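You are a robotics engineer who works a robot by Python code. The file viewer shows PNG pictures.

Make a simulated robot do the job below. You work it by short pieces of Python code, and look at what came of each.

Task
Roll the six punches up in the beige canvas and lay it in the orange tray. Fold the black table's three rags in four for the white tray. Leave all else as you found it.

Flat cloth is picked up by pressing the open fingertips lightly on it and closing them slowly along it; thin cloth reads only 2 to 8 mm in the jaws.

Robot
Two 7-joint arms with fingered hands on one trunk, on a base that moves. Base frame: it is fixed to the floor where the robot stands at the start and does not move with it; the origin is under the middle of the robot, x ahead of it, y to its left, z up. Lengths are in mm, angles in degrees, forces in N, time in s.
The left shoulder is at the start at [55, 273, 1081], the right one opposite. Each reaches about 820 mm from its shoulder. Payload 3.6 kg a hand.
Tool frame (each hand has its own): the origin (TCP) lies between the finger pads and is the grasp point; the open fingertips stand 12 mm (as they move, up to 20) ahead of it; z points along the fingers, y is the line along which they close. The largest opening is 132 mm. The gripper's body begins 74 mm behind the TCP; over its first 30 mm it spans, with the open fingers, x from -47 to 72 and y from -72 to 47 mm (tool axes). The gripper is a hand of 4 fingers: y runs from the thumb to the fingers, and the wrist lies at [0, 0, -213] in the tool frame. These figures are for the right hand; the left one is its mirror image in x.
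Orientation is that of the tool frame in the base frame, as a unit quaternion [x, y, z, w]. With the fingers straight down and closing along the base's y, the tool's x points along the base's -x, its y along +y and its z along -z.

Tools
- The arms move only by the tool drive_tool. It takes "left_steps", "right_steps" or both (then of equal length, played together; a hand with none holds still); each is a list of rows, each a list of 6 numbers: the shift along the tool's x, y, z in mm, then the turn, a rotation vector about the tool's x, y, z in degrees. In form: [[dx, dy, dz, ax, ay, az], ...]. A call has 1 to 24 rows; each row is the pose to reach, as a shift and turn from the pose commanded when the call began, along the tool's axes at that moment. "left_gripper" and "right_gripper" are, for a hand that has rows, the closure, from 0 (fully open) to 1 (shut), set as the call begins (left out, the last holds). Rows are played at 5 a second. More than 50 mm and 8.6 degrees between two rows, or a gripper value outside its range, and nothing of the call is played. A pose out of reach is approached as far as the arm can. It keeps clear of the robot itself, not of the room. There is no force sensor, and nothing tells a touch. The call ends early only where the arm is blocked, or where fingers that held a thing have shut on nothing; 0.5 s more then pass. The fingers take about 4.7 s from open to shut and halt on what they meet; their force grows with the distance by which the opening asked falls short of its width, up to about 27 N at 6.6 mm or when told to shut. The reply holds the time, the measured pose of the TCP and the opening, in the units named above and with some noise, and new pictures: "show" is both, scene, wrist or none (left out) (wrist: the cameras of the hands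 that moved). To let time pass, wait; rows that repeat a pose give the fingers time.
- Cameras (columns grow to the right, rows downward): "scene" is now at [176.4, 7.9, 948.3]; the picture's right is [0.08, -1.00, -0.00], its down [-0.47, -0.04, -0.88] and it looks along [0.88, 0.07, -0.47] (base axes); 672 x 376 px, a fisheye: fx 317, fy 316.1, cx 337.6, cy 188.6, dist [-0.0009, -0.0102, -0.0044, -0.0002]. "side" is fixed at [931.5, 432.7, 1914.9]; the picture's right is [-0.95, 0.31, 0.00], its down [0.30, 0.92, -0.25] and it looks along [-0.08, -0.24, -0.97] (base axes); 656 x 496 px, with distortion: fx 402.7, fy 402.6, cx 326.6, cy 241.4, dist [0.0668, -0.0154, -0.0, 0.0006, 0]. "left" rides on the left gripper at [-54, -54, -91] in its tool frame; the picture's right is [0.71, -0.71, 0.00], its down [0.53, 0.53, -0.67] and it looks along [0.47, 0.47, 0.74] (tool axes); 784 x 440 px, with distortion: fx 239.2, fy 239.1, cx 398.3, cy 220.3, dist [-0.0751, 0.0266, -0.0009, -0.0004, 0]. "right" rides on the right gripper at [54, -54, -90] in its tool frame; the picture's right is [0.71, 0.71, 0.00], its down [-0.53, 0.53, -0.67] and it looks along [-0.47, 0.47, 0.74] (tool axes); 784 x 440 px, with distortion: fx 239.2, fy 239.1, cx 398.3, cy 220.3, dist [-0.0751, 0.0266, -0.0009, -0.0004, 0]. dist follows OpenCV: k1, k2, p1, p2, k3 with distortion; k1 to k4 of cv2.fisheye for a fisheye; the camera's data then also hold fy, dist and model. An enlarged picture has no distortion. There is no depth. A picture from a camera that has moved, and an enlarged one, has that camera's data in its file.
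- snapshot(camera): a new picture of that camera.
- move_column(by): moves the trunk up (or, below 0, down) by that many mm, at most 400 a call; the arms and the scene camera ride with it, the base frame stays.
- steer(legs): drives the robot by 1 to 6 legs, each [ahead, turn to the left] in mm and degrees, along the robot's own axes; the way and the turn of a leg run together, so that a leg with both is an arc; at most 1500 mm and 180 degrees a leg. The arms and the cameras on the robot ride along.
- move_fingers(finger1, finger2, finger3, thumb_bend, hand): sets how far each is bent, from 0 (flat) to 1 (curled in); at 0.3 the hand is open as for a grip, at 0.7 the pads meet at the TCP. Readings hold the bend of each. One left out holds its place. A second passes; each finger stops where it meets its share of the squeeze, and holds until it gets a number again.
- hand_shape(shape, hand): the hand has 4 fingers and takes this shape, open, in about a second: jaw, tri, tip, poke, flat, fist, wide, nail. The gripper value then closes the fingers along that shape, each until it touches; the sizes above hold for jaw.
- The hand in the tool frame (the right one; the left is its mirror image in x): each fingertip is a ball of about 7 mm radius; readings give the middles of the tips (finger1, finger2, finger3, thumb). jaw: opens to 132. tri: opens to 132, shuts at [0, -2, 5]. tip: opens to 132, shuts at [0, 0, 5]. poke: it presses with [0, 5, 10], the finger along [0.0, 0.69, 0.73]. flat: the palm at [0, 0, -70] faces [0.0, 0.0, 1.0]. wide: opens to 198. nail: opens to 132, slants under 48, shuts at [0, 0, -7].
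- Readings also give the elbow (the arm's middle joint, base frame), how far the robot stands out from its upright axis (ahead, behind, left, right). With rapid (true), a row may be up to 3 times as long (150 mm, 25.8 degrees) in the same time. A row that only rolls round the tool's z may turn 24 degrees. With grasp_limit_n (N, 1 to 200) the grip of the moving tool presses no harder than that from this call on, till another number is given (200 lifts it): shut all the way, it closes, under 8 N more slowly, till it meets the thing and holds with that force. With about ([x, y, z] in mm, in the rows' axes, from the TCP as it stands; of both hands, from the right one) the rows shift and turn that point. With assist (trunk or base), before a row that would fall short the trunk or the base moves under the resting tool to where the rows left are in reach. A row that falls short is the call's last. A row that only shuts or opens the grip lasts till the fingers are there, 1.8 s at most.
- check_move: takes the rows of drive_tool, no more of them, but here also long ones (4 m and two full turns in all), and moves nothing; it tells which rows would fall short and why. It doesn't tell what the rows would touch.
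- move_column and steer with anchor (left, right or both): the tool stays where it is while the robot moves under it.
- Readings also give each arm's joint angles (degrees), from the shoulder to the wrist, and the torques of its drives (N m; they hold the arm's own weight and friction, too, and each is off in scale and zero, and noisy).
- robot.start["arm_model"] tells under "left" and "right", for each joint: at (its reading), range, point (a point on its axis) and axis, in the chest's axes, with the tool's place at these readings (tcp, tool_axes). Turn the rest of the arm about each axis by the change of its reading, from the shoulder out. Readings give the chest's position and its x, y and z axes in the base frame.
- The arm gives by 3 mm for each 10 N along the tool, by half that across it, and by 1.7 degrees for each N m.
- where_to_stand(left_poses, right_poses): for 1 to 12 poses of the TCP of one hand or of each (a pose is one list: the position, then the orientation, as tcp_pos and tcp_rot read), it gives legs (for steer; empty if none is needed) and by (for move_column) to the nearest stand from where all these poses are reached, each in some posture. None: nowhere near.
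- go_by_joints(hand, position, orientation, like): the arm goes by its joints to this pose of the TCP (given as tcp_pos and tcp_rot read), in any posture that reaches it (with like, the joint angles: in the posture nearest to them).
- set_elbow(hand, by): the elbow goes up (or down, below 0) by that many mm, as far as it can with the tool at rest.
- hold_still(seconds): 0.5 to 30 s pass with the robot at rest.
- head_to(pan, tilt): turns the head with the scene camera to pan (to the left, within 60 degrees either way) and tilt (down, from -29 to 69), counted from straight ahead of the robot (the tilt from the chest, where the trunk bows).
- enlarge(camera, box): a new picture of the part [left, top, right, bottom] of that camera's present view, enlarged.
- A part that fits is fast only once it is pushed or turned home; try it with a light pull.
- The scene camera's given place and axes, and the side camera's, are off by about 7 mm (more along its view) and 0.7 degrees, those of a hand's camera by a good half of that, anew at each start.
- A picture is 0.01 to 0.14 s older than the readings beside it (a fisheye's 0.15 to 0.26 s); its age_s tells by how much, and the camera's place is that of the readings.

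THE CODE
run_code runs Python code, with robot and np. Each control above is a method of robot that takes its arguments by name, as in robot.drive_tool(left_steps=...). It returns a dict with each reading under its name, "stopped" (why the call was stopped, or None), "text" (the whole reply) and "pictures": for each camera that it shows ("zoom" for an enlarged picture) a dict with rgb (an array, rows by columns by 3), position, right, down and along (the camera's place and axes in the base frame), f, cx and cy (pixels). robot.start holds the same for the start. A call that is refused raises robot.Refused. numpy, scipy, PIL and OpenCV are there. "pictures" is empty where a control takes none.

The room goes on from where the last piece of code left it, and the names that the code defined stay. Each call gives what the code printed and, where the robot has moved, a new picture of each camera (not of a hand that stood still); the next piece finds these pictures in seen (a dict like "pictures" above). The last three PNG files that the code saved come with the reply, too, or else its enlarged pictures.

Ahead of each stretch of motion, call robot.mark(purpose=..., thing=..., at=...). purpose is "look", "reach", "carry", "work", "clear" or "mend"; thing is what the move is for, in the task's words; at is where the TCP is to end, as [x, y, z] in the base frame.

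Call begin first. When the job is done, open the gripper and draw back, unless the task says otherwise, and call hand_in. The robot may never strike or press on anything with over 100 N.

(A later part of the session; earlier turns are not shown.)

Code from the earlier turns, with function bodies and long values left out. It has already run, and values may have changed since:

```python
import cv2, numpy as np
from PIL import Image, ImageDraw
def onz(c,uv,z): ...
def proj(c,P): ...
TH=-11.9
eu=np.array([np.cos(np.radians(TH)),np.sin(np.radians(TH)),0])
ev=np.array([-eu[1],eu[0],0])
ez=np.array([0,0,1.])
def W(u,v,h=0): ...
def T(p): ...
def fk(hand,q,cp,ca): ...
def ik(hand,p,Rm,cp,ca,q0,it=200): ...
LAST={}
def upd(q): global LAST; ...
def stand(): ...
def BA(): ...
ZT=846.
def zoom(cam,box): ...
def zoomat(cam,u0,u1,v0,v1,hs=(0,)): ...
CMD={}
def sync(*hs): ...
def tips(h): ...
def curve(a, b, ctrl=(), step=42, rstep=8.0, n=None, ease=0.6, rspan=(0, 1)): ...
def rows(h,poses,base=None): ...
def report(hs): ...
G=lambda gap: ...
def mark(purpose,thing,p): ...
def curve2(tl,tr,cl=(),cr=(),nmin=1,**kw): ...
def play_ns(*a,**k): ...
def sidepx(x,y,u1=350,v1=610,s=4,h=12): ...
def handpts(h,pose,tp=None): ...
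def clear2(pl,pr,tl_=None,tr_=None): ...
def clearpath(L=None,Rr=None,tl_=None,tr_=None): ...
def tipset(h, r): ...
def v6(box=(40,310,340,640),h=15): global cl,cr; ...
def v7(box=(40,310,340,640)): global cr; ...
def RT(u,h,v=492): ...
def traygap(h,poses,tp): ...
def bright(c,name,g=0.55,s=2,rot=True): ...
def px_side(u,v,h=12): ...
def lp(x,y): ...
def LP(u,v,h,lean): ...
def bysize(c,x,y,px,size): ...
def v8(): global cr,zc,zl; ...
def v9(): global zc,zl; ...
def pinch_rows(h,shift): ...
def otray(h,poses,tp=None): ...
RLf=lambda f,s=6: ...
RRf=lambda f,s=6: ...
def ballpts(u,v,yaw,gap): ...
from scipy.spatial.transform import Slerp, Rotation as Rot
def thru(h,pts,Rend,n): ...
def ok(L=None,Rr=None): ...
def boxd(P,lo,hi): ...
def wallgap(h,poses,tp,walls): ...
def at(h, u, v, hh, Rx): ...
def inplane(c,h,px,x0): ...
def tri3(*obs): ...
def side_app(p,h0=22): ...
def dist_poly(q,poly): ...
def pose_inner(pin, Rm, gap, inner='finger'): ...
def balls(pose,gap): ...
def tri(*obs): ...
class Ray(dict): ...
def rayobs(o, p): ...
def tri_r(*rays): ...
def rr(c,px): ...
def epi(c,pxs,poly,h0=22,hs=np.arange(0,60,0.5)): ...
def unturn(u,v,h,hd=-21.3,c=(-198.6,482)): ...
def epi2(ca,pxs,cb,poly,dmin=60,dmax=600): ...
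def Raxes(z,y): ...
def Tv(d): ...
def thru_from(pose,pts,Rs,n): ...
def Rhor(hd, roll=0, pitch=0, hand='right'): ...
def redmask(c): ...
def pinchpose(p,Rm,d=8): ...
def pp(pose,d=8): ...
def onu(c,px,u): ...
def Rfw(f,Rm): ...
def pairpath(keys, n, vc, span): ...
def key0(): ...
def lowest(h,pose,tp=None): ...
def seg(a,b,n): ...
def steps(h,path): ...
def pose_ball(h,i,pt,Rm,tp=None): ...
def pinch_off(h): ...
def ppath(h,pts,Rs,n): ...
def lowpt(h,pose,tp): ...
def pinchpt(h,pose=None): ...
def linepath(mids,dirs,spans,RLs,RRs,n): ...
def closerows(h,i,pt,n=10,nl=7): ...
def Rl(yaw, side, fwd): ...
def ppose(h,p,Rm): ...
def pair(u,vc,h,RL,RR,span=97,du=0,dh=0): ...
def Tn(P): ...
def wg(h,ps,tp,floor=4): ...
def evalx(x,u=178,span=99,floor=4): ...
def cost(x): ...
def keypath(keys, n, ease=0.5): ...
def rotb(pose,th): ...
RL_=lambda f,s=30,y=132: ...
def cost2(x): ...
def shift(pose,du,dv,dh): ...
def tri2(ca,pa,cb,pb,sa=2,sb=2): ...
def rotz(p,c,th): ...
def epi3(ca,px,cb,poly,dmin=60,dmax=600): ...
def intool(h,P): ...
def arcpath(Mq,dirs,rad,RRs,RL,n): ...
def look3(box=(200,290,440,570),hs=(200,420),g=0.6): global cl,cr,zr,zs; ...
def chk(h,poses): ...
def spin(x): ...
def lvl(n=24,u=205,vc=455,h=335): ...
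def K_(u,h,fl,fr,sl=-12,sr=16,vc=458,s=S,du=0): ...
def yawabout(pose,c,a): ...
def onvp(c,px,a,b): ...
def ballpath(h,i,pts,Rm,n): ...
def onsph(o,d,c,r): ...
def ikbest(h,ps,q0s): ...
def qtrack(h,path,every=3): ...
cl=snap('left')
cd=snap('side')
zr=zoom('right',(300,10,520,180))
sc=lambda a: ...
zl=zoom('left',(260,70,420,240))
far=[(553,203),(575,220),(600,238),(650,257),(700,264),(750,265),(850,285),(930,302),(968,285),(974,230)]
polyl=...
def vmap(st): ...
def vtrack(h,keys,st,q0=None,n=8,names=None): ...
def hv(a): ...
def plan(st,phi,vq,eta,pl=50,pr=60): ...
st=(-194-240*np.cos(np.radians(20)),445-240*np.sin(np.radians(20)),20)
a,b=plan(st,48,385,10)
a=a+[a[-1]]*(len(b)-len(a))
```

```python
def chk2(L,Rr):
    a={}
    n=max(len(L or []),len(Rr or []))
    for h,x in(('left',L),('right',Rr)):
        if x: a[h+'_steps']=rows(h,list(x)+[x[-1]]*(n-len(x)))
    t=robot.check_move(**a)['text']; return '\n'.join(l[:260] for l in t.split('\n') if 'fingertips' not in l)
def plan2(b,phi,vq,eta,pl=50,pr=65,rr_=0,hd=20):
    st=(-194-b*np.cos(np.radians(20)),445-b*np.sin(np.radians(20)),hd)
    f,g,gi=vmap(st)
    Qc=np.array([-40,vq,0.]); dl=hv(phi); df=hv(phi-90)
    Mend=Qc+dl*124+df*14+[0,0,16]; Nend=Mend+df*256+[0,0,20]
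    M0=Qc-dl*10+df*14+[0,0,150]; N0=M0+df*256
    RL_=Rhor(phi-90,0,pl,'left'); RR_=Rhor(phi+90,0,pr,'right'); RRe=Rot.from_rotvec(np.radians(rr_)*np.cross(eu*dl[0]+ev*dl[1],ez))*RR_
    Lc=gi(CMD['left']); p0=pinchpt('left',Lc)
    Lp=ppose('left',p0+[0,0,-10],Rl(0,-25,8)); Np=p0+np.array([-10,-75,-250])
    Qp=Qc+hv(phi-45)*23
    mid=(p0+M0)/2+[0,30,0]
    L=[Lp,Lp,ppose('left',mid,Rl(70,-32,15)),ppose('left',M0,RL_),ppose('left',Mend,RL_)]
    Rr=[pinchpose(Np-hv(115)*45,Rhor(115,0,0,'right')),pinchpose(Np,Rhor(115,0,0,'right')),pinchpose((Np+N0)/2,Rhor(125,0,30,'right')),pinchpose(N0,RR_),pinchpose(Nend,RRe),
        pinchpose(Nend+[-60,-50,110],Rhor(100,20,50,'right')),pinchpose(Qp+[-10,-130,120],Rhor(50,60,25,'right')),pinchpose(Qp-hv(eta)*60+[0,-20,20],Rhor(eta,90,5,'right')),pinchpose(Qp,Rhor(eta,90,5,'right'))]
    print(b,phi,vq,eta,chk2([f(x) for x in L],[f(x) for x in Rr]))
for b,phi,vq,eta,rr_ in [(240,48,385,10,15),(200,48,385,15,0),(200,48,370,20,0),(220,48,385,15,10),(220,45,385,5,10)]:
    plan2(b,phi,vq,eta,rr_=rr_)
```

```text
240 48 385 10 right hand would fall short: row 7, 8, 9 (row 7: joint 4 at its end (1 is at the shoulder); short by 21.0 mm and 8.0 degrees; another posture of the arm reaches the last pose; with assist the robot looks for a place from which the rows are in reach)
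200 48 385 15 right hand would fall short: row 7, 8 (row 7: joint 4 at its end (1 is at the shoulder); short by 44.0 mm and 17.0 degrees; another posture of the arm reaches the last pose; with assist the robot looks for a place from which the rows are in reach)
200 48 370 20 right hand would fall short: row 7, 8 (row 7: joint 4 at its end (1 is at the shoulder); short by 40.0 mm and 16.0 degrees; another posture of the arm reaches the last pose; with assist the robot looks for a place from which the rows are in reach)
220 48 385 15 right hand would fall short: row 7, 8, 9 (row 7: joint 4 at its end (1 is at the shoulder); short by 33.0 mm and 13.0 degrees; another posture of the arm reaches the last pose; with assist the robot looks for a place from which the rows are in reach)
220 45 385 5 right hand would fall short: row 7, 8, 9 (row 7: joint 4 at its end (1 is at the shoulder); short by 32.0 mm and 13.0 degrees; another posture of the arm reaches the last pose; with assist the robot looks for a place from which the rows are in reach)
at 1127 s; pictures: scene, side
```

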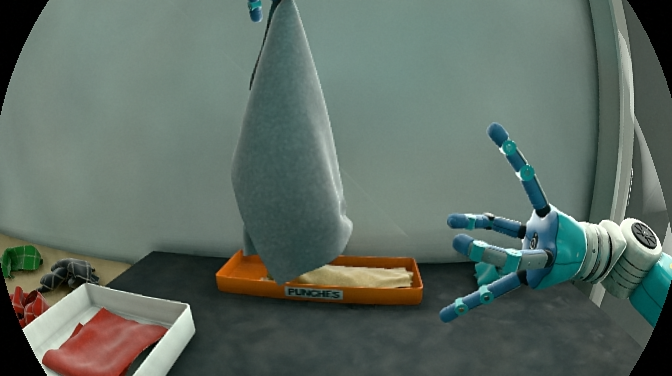

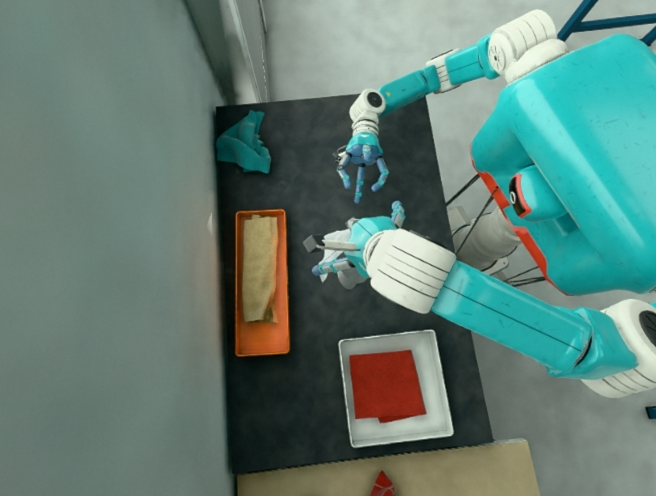

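```python
def plan2(b,phi,vq,eta,pl=50,pr=65,rr_=0,hd=20,pq=5):
    st=(-194-b*np.cos(np.radians(20)),445-b*np.sin(np.radians(20)),hd)
    f,g,gi=vmap(st)
    Qc=np.array([-40,vq,0.]); dl=hv(phi); df=hv(phi-90)
    Mend=Qc+dl*124+df*14+[0,0,16]; Nend=Mend+df*256+[0,0,20]
    M0=Qc-dl*10+df*14+[0,0,150]; N0=M0+df*256
    RL_=Rhor(phi-90,0,pl,'left'); RR_=Rhor(phi+90,0,pr,'right'); RRe=Rot.from_rotvec(np.radians(rr_)*np.cross(eu*dl[0]+ev*dl[1],ez))*RR_
    Lc=gi(CMD['left']); p0=pinchpt('left',Lc)
    Lp=ppose('left',p0+[0,0,-10],Rl(0,-25,8)); Np=p0+np.array([-10,-75,-250])
    Qp=Qc+hv(phi-45)*23
    mid=(p0+M0)/2+[0,30,0]
    L=[Lp,Lp,ppose('left',mid,Rl(70,-32,15)),ppose('left',M0,RL_)]+[ppose('left',Mend,RL_)]*7
    Rr=[pinchpose(Np-hv(115)*45,Rhor(115,0,0,'right')),pinchpose(Np,Rhor(115,0,0,'right')),pinchpose((Np+N0)/2,Rhor(125,0,30,'right')),pinchpose(N0,RR_),pinchpose(Nend,RRe),
        pinchpose(Nend+[-50,-50,80],Rhor(110,20,40,'right')),pinchpose((40,vq-120,105),Rhor(85,55,12,'right')),pinchpose((-60,vq-70,60),Rhor(50,80,3,'right')),pinchpose(Qp-hv(eta)*45+[0,-15,12],Rhor(eta+8,90,pq,'right')),pinchpose(Qp,Rhor(eta,90,pq,'right')),pinchpose(Qp,Rhor(eta,90,pq,'right'))]
    # lift
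    L+=[ppose('left',(110,vq+95,110),Rl(110,-30,20)),ppose('left',(150,vq+100,230),Rl(90,-25,10)),ppose('left',(150,vq+100,320),Rl(90,-25,10))]
    Rr+=[pinchpose((60,vq-5,100),Rhor(30,120,15,'right')),pinchpose((130,vq-15,230),Rhor(70,160,30,'right')),pinchpose((150,vq-20,320),Rl(-90,45,5))]
    print(b,phi,vq,eta,chk2([f(x) for x in L],[f(x) for x in Rr]))
for b,phi,vq,eta,rr_ in [(240,48,385,10,15),(200,48,385,15,0),(200,48,370,20,0),(220,48,385,15,10),(220,45,385,5,10),(260,45,370,5,25)]:
    plan2(b,phi,vq,eta,rr_=rr_)
```

```text
240 48 385 10 left hand would fall short: row 14 (row 14: the arm would meet the robot's body; short by 13.0 mm and 0.0 degrees; the last pose is in reach with the trunk moved by 50.0 mm; with assist the robot looks for a place from which the rows are in reach)
right hand would fall short: row 13 (row 13: joint 5 at its end (1 is at the shoulder); short by 126.0 mm and 43.0 degrees; another posture of the arm reaches the last pose; with assist the robot looks for a place from which the rows are in reach)
200 48 385 15 every row is in reach
200 48 370 20 every row is in reach
220 48 385 15 every row is in reach
220 45 385 5 every row is in reach
260 45 370 5 left hand would fall short: row 13, 14 (row 13: the arm is stretched; short by 18.0 mm and 3.0 degrees; no clear posture reaches the last pose from here; it does with the base 100.0 mm ahead and 0.0 to the left; it does with the tool turned by [-8.0, -26.0, 12
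at 1127 s; pictures: scene, side
```

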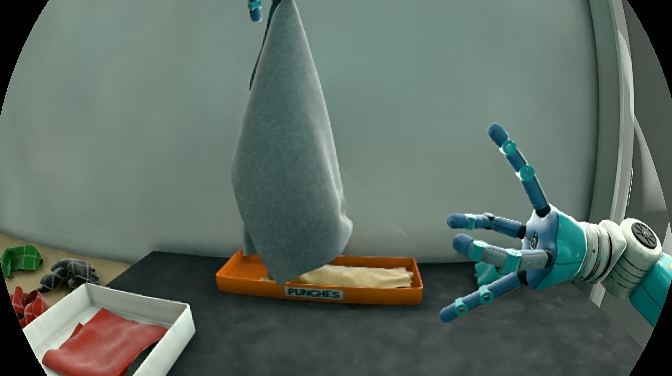

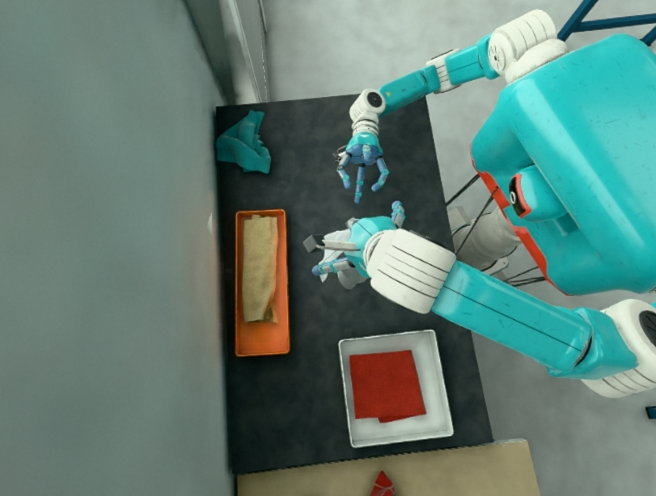

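```python
st=(-194-210*np.cos(np.radians(20)),445-210*np.sin(np.radians(20)),20);f,g,gi=vmap(st)
mark('carry','grey rag',gi(CMD['left'])[0])
q=upd(robot.steer(legs=[[-210,0]]));sync('left','right');print(stand());report(['left','right']);print(pinchpt('left'))
```

```text
(np.float64(-396.6496617512886), np.float64(375.478595704986), 20.1)
left tcp [101.8 490.9 457. ] err [0. 0. 0.] rot err 0.0 gap 0.0 tip h [445.1 445.5 462.9 453.3] q [122.  21. -83.  41. -43.  87. -27.]
right tcp [ 52.8 311.1 205.3] err [0. 0. 0.] rot err 0.0 gap 45.6 tip h [112.2 205.5 299.6 205.6] q [ -8.  29.   3. 122. -68.  47.  22.]
[102.9 487.2 449.4]
at 1129 s; pictures: scene, right, left, side
```

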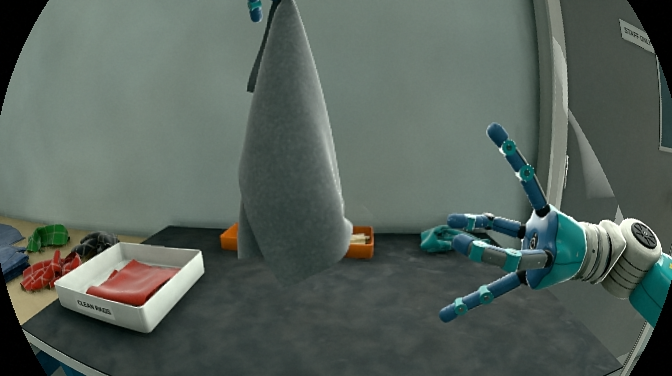

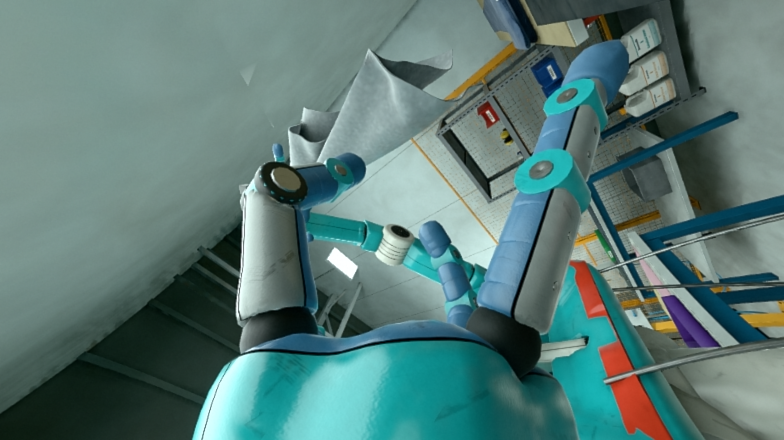

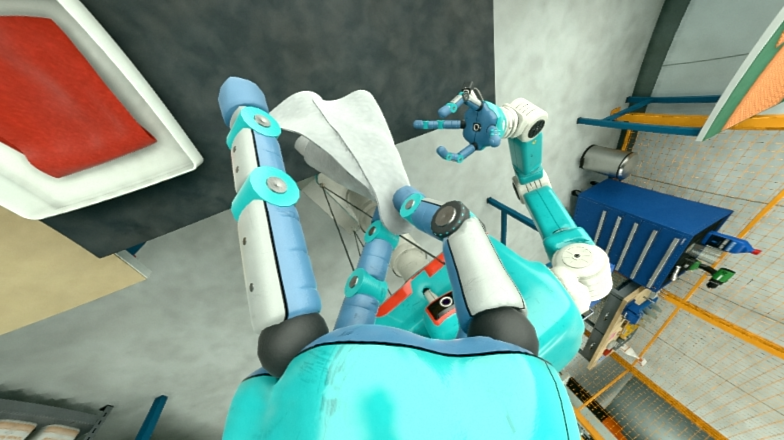

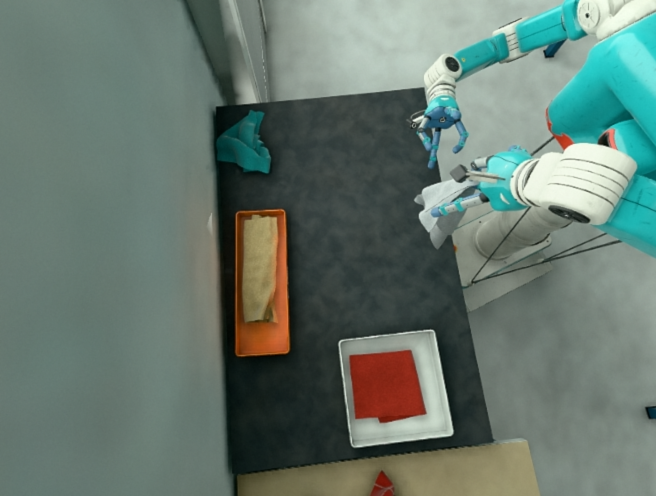

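```python
tl=ppose('left',(103,487,440),Rl(0,-25,8)); Np=np.array([93,412,202.])
tr=pinchpose(Np-hv(115)*55,Rhor(115,0,0,'right'))
L,Rr=curve2(tl,tr,(),(),rstep=5.5)
print(len(L),steps('left',L),steps('right',Rr),chk2(L,Rr));qtrack('right',Rr,4);print(clearpath(L,Rr))
mark('reach','grey rag',tr[0]);play_ns(L,Rr);upd(robot.hold_still(seconds=1.0));print('elbow',T(LAST['right_elbow']))
zr=zoom('right',(280,0,540,220));zs=zoom('scene',(215,130,415,310));zd=zoomat('side',30,200,340,540,(200,))
bright(zr,'a.png',0.8,2,False);bright(zs,'b.png',0.7,2,False);bright(zd,'c.png',0.8,2,False)
```

```text
8 (np.float64(1.3), np.float64(4.8)) (np.float64(11.0), np.float64(5.2)) every row is in reach
right 3 [ 86. 333. 204.] [ 10.  33.  -1. 103. -59.  65.  18.] 0.0 elbow [-137.  -10.  119.] wrist [110. 122. 189.]
right 7 [120. 355. 202.] [ 30.  34.  -8.  77. -54.  86.  13.] 0.1 elbow [-49.  38. 162.] wrist [210. 162. 202.]
[211, 208, 206, 205, 201, 195, 189, 185]
left tcp [100.9 490.6 447.9] err [-1.  -0.1  0.3] rot err 0.1 gap 0.0 tip h [458.1 436.5 433.6 444.1] q [119.  22. -78.  44. -48.  87. -59.]
right tcp [119.7 354.9 202.2] err [0.1 0.  0.2] rot err 0.3 gap 45.6 tip h [109.2 201.8 298.6 201.7] q [ 30.  34.  -9.  78. -54.  85.  13.]
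elbow [-48.2  35.6 164. ]
at 1137 s; pictures: scene, right, left, side, a.png, b.png, c.png
```

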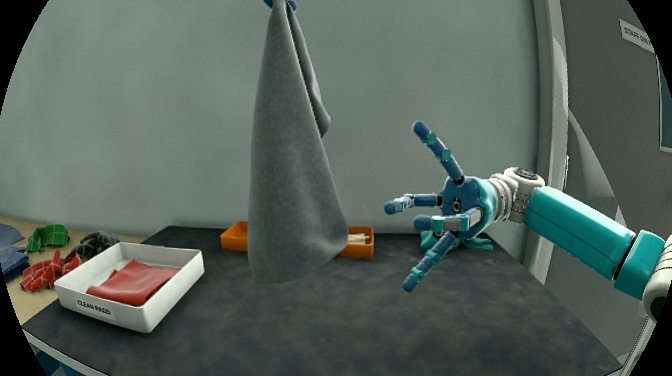

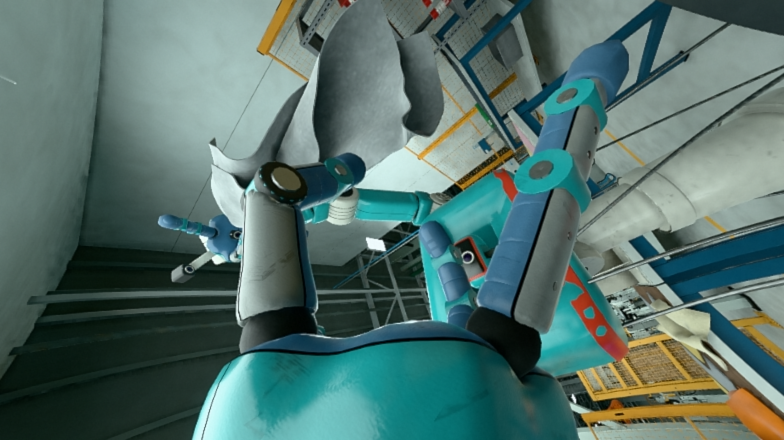

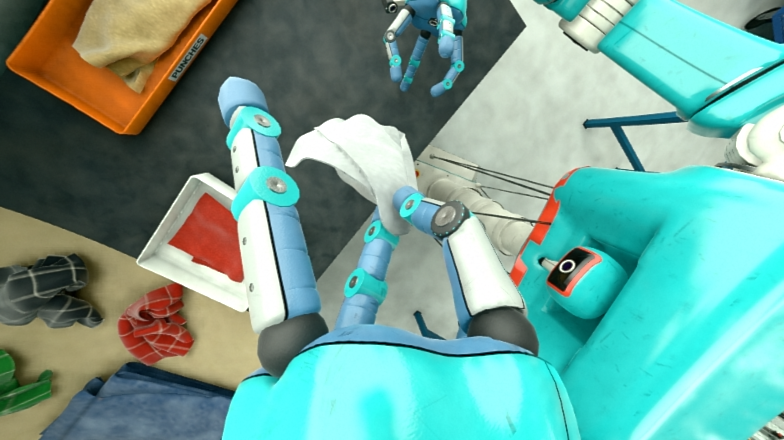

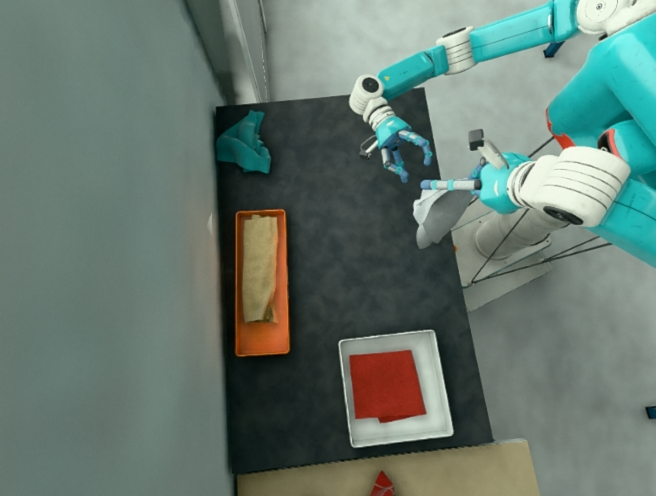

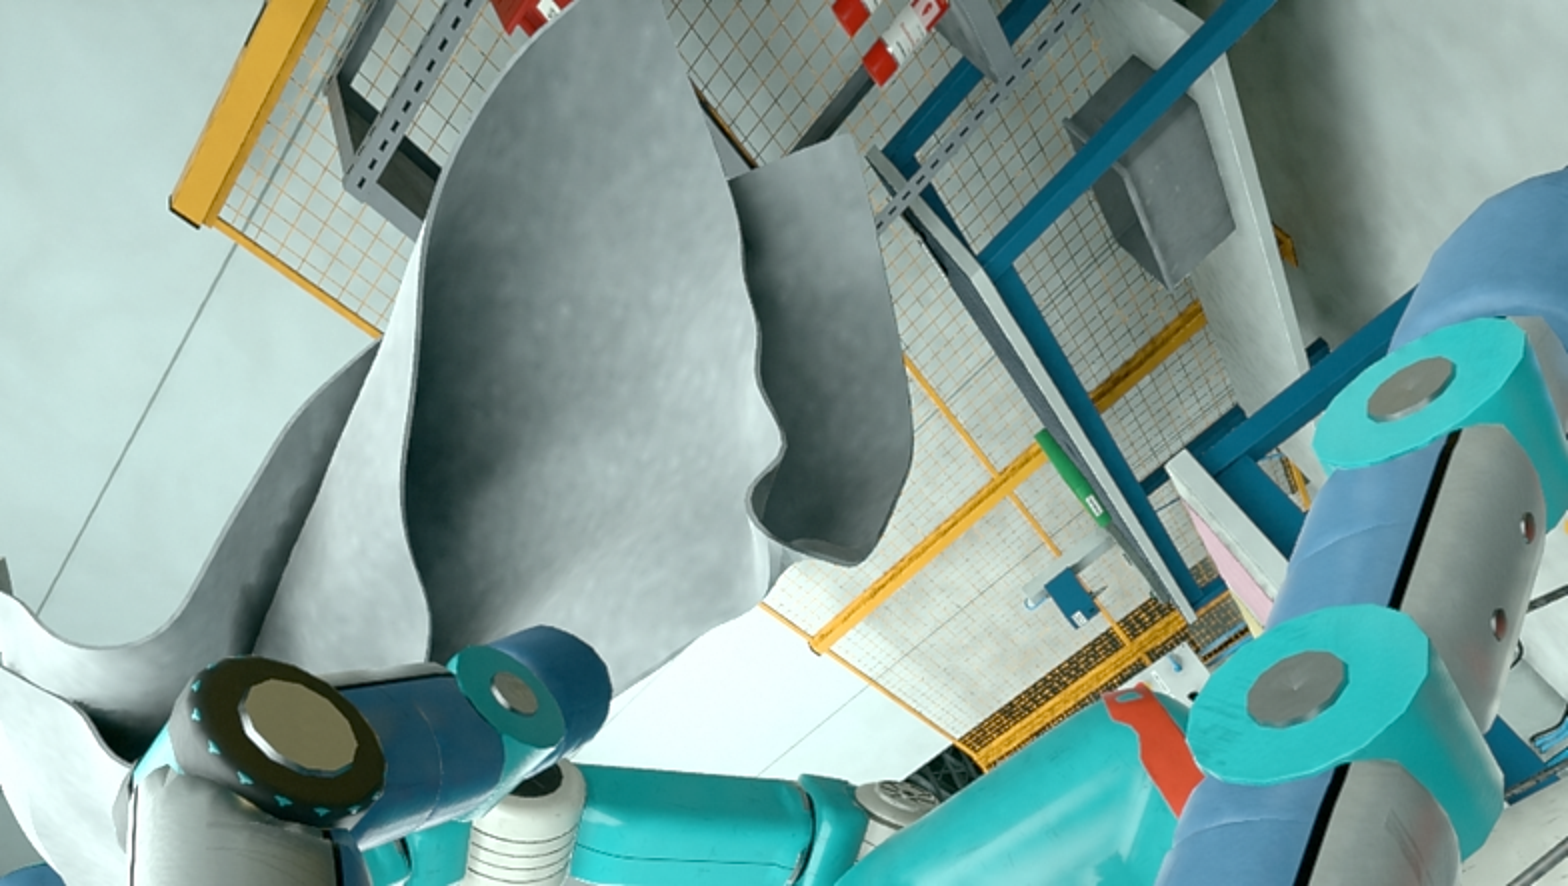

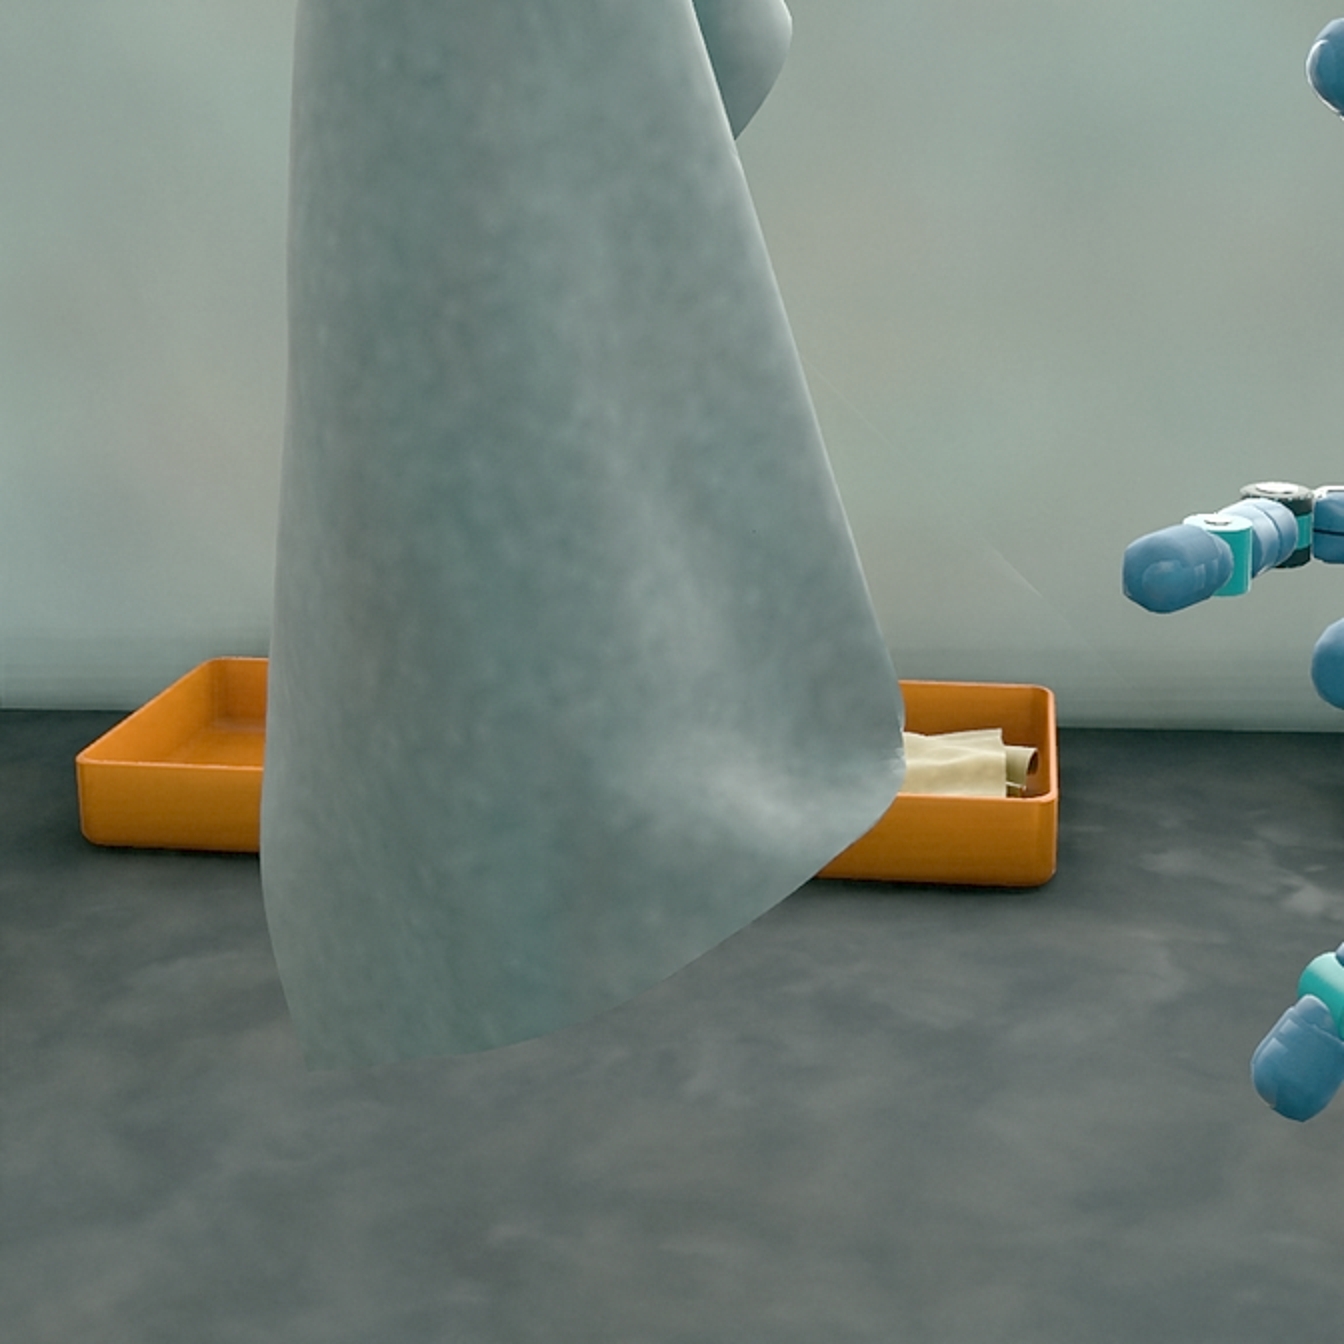

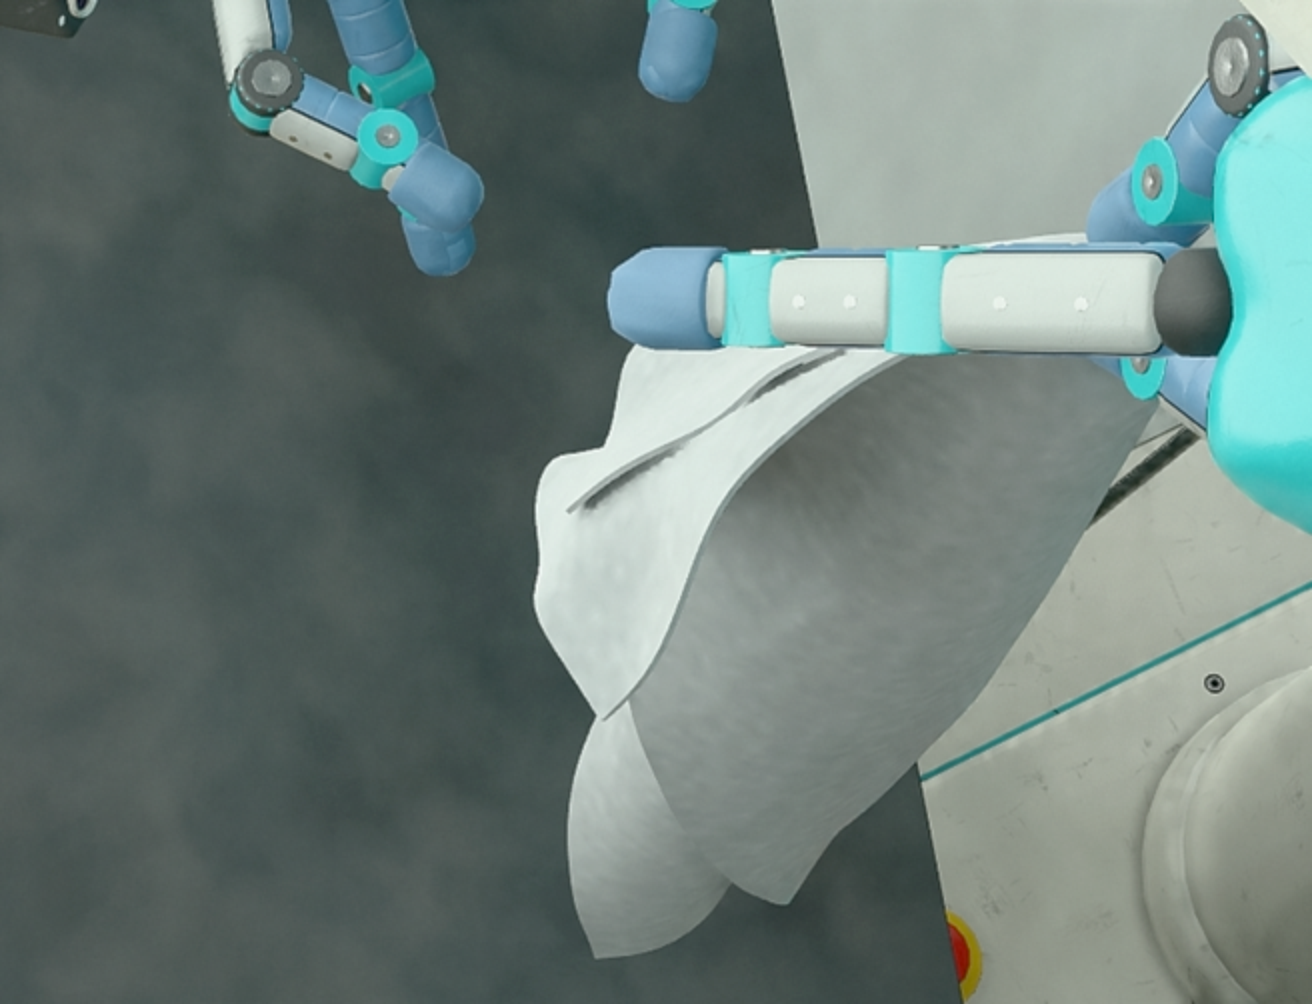

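```python
print('P1',tri2(zr,(848,135),zs,(310,1070)))
near=[(875,210),(900,330),(913,430),(895,500),(862,562),(820,560),(775,540),(750,500),(760,470),(782,440),(758,370),(745,260)]
poly=[(903,730),(905,760),(903,785),(870,830),(820,875),(700,950),(600,1010),(480,1050),(310,1070)]
epi2(zr,sc(near),zs,sc(poly),60,400)
for px in [(862,562),(750,500),(782,440),(800,560),(765,595),(700,635),(610,700)]:
    o,d=rr(zr,(px[0]/2,px[1]/2));print(px,[(T(o+d*t).round(0).tolist(),(2*proj(zs,o+d*t)).round(0).tolist()) for t in (190,215,240)])
```

```text
P1 (array([ 77.4, 514.7, 134.6]), [3.1, 3.1])
(437.5, 105.0) 0.0 [107.7 446.7 143.1]
(450.0, 165.0) 0.1 [ 86.6 448.  151. ]
(456.5, 215.0) 0.0 [ 69.8 444.9 160.1]
(447.5, 250.0) 0.1 [ 75.2 428.7 169.1]
(431.0, 281.0) 0.2 [ 80.1 417.9 179.1]
(410.0, 280.0) 0.3 [ 90.5 415.1 182.8]
(387.5, 270.0) 1.3 [100.8 415.7 185.1]
(375.0, 250.0) 3.8 [110.4 415.9 182.5]
(380.0, 235.0) 0.1 [113.3 415.6 177.8]
(391.0, 220.0) 0.5 [114.5 415.3 172.1]
(379.0, 185.0) 0.2 [125.7 415.6 167.4]
(372.5, 130.0) 0.3 [137.4 416.4 159.1]
(862, 562) [([75.0, 423.0, 180.0], [857.0, 811.0]), ([57.0, 440.0, 185.0], [741.0, 827.0]), ([39.0, 457.0, 189.0], [609.0, 845.0])]
(750, 500) [([93.0, 437.0, 189.0], [775.0, 721.0]), ([78.0, 456.0, 194.0], [650.0, 719.0]), ([62.0, 475.0, 200.0], [512.0, 718.0])]
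(782, 440) [([94.0, 441.0, 177.0], [754.0, 781.0]), ([79.0, 460.0, 181.0], [626.0, 790.0]), ([64.0, 480.0, 185.0], [486.0, 801.0])]
(800, 560) [([82.0, 427.0, 189.0], [830.0, 744.0]), ([65.0, 445.0, 194.0], [710.0, 747.0]), ([48.0, 463.0, 200.0], [576.0, 750.0])]
(765, 595) [([84.0, 426.0, 198.0], [842.0, 688.0]), ([67.0, 443.0, 205.0], [724.0, 680.0]), ([50.0, 460.0, 211.0], [592.0, 670.0])]
(700, 635) [([89.0, 424.0, 212.0], [850.0, 595.0]), ([73.0, 442.0, 220.0], [735.0, 569.0]), ([57.0, 459.0, 229.0], [607.0, 540.0])]
(610, 700) [([97.0, 420.0, 232.0], [879.0, 463.0]), ([82.0, 437.0, 243.0], [771.0, 412.0]), ([67.0, 453.0, 255.0], [651.0, 356.0])]
at 1137 s; pictures: none, as the robot has not moved
```

```python
zl=zoom('left',(330,80,480,200))
from PIL import ImageDraw
def ov(c,pts,name,g=0.9):
    a=(255*(c['rgb']/255.)**g).astype(np.uint8);im=Image.fromarray(a);im=im.resize((im.width*2,im.height*2),Image.BICUBIC);dr=ImageDraw.Draw(im)
    for P,col,lab in pts:
        x,y=2*proj(c,P);dr.ellipse([x-4,y-4,x+4,y+4],outline=col,width=2)
        if lab:dr.text((x+6,y-6),lab,fill=col)
    im.save(name)
pts=[]
for px,col in [((862,562),'red'),((750,500),'blue'),((782,440),'green'),((913,430),'orange')]:
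    o,d=rr(zr,(px[0]/2,px[1]/2))
    for t in range(160,240,15): pts.append((o+d*t,col,str(t)))
tp=tips('right');pts+=[(tp[i],'magenta','t%d'%i) for i in range(4)]
ov(zl,pts,'a.png',1.6)
zr2=zoom('right',(370,70,470,170));bright(zr2,'b.png',0.8,2,False)
```

```text
at 1137 s; pictures: a.png, b.png
```

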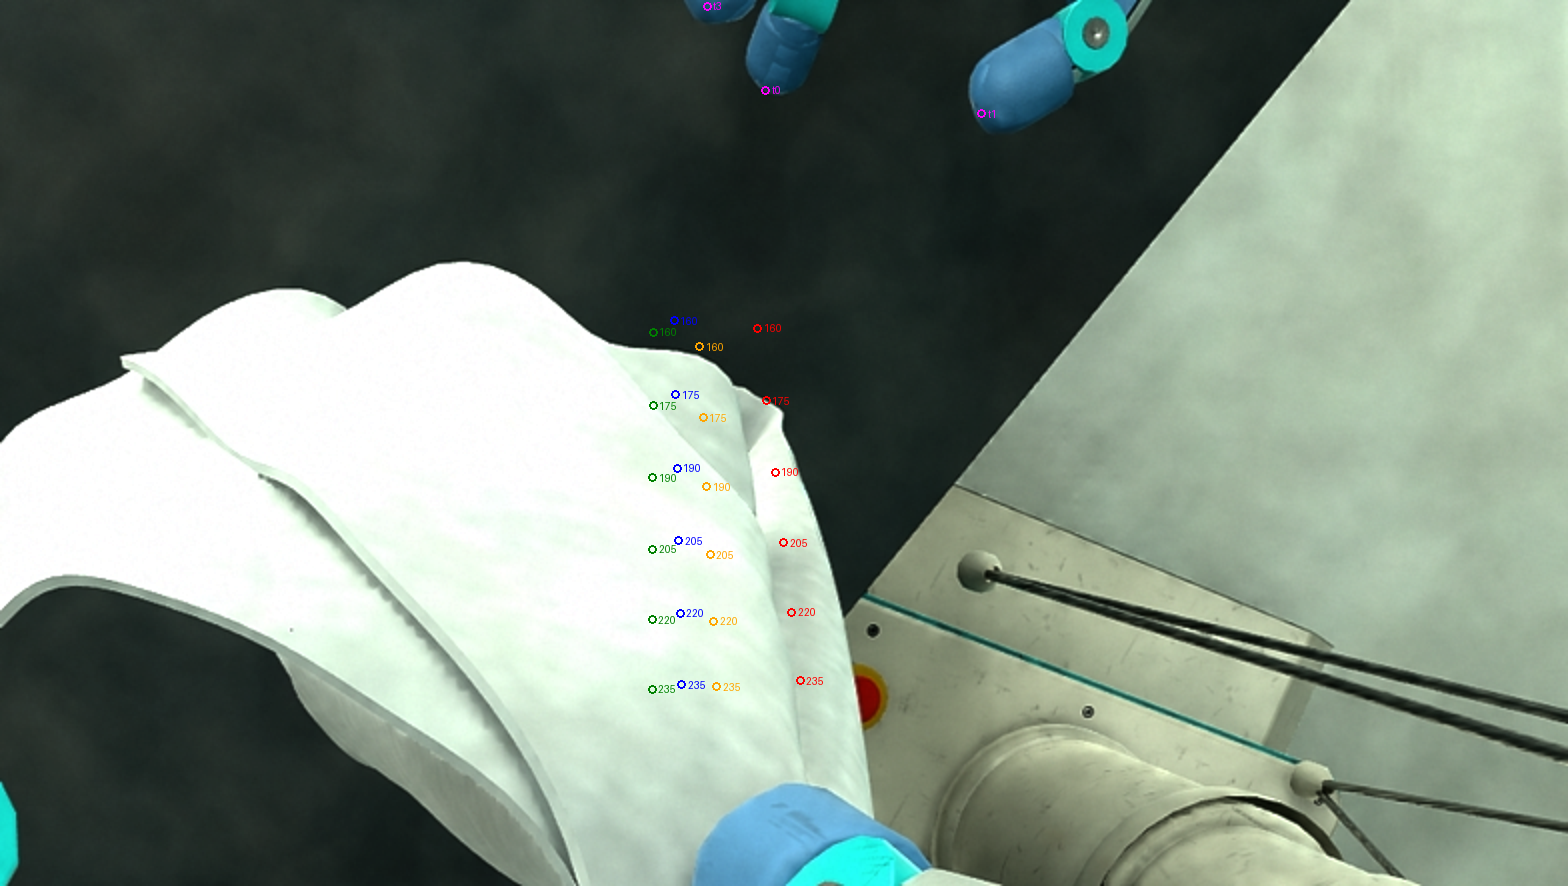

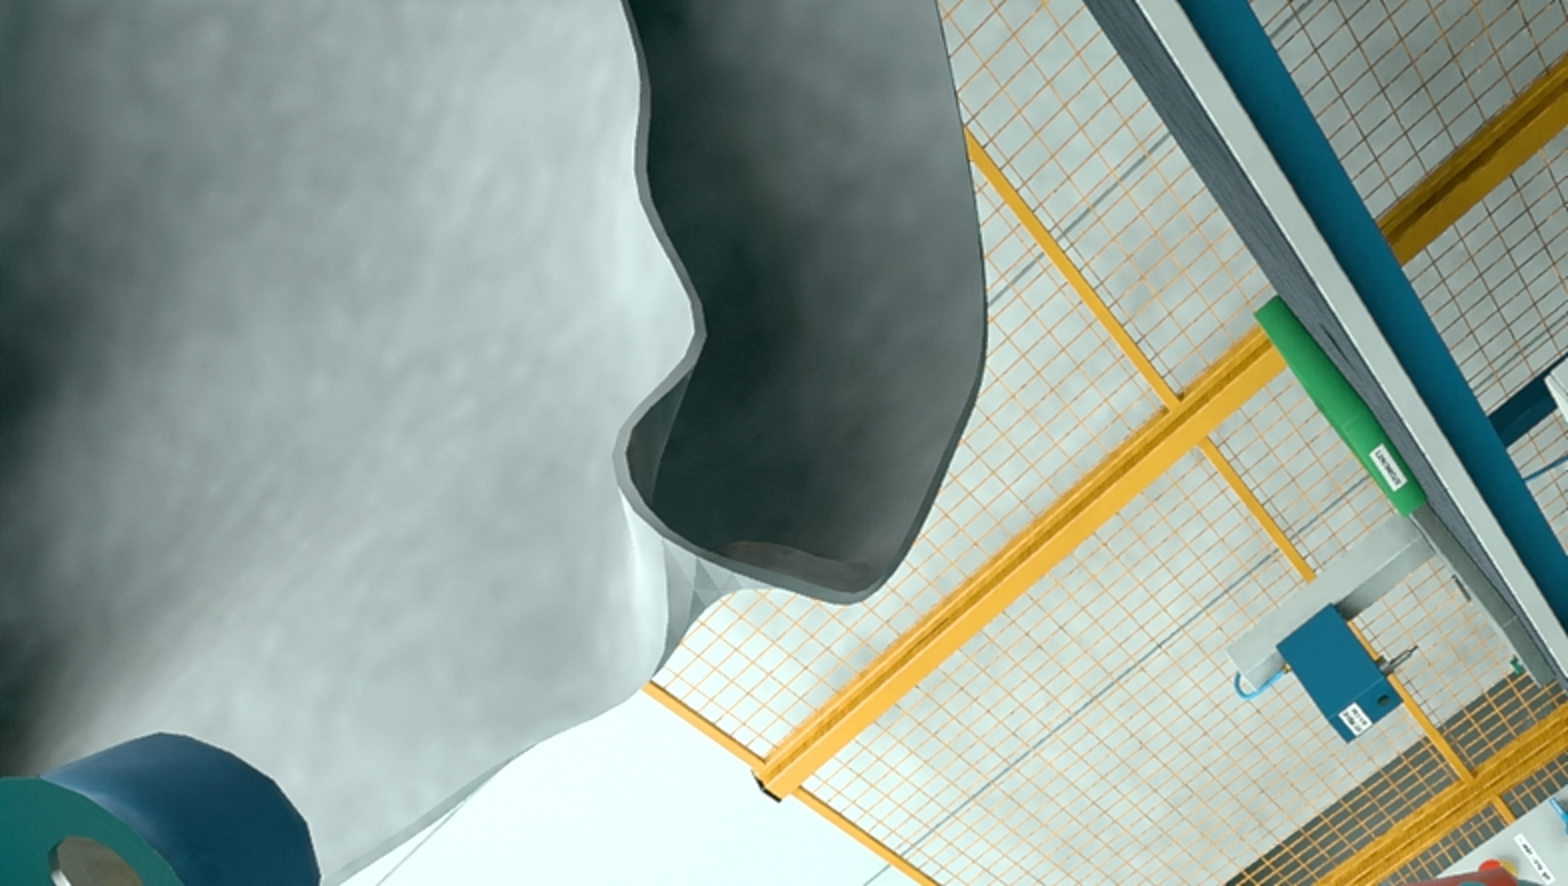

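```python
RN=Rhor(139,0,0,'right');Np=np.array([94,431,196.])
tr=pinchpose(Np,RN,d=7)
Rr=curve(CMD['right'],tr,ctrl=[pinchpose(Np-hv(139)*75,RN,d=7)[0],pinchpose(Np-hv(139)*45,RN,d=7)[0]],step=16,rstep=6,rspan=(0,0.55))
print(len(Rr),steps('right',Rr),chk2(None,Rr));qtrack('right',Rr,4)
mark('reach','grey rag',tr[0]);play_ns(None,Rr,gr=G(58));print('elbow',T(LAST['right_elbow']))
zr=zoom('right',(290,60,550,300));zl=zoom('left',(330,80,480,200));zs=zoom('scene',(270,150,410,300))
bright(zr,'a.png',0.8,2,False);bright(zl,'b.png',1.4,2,False);bright(zs,'c.png',0.7,2,False)
```

```text
8 (np.float64(13.9), np.float64(5.5)) every row is in reach
right 3 [135. 390. 197.] [ 53.  26. -18.  40. -54. 110.  -2.] 0.1 elbow [ 17. 136. 229.] wrist [285. 239. 197.]
right 7 [ 99. 426. 196.] [ 51.  24. -24.  48. -50. 105.   0.] 0.0 elbow [ 10. 143. 217.] wrist [260. 287. 196.]
right tcp [ 98.8 427.3 196.4] err [-0.5  0.9  0.4] rot err 0.4 gap 58.4 tip h [103.4 195.5 292.8 196.1] q [ 50.  23. -20.  49. -54. 106.   2.]
elbow [  5.2 145.2 211. ]
at 1139 s; pictures: scene, right, side, a.png, b.png, c.png
```

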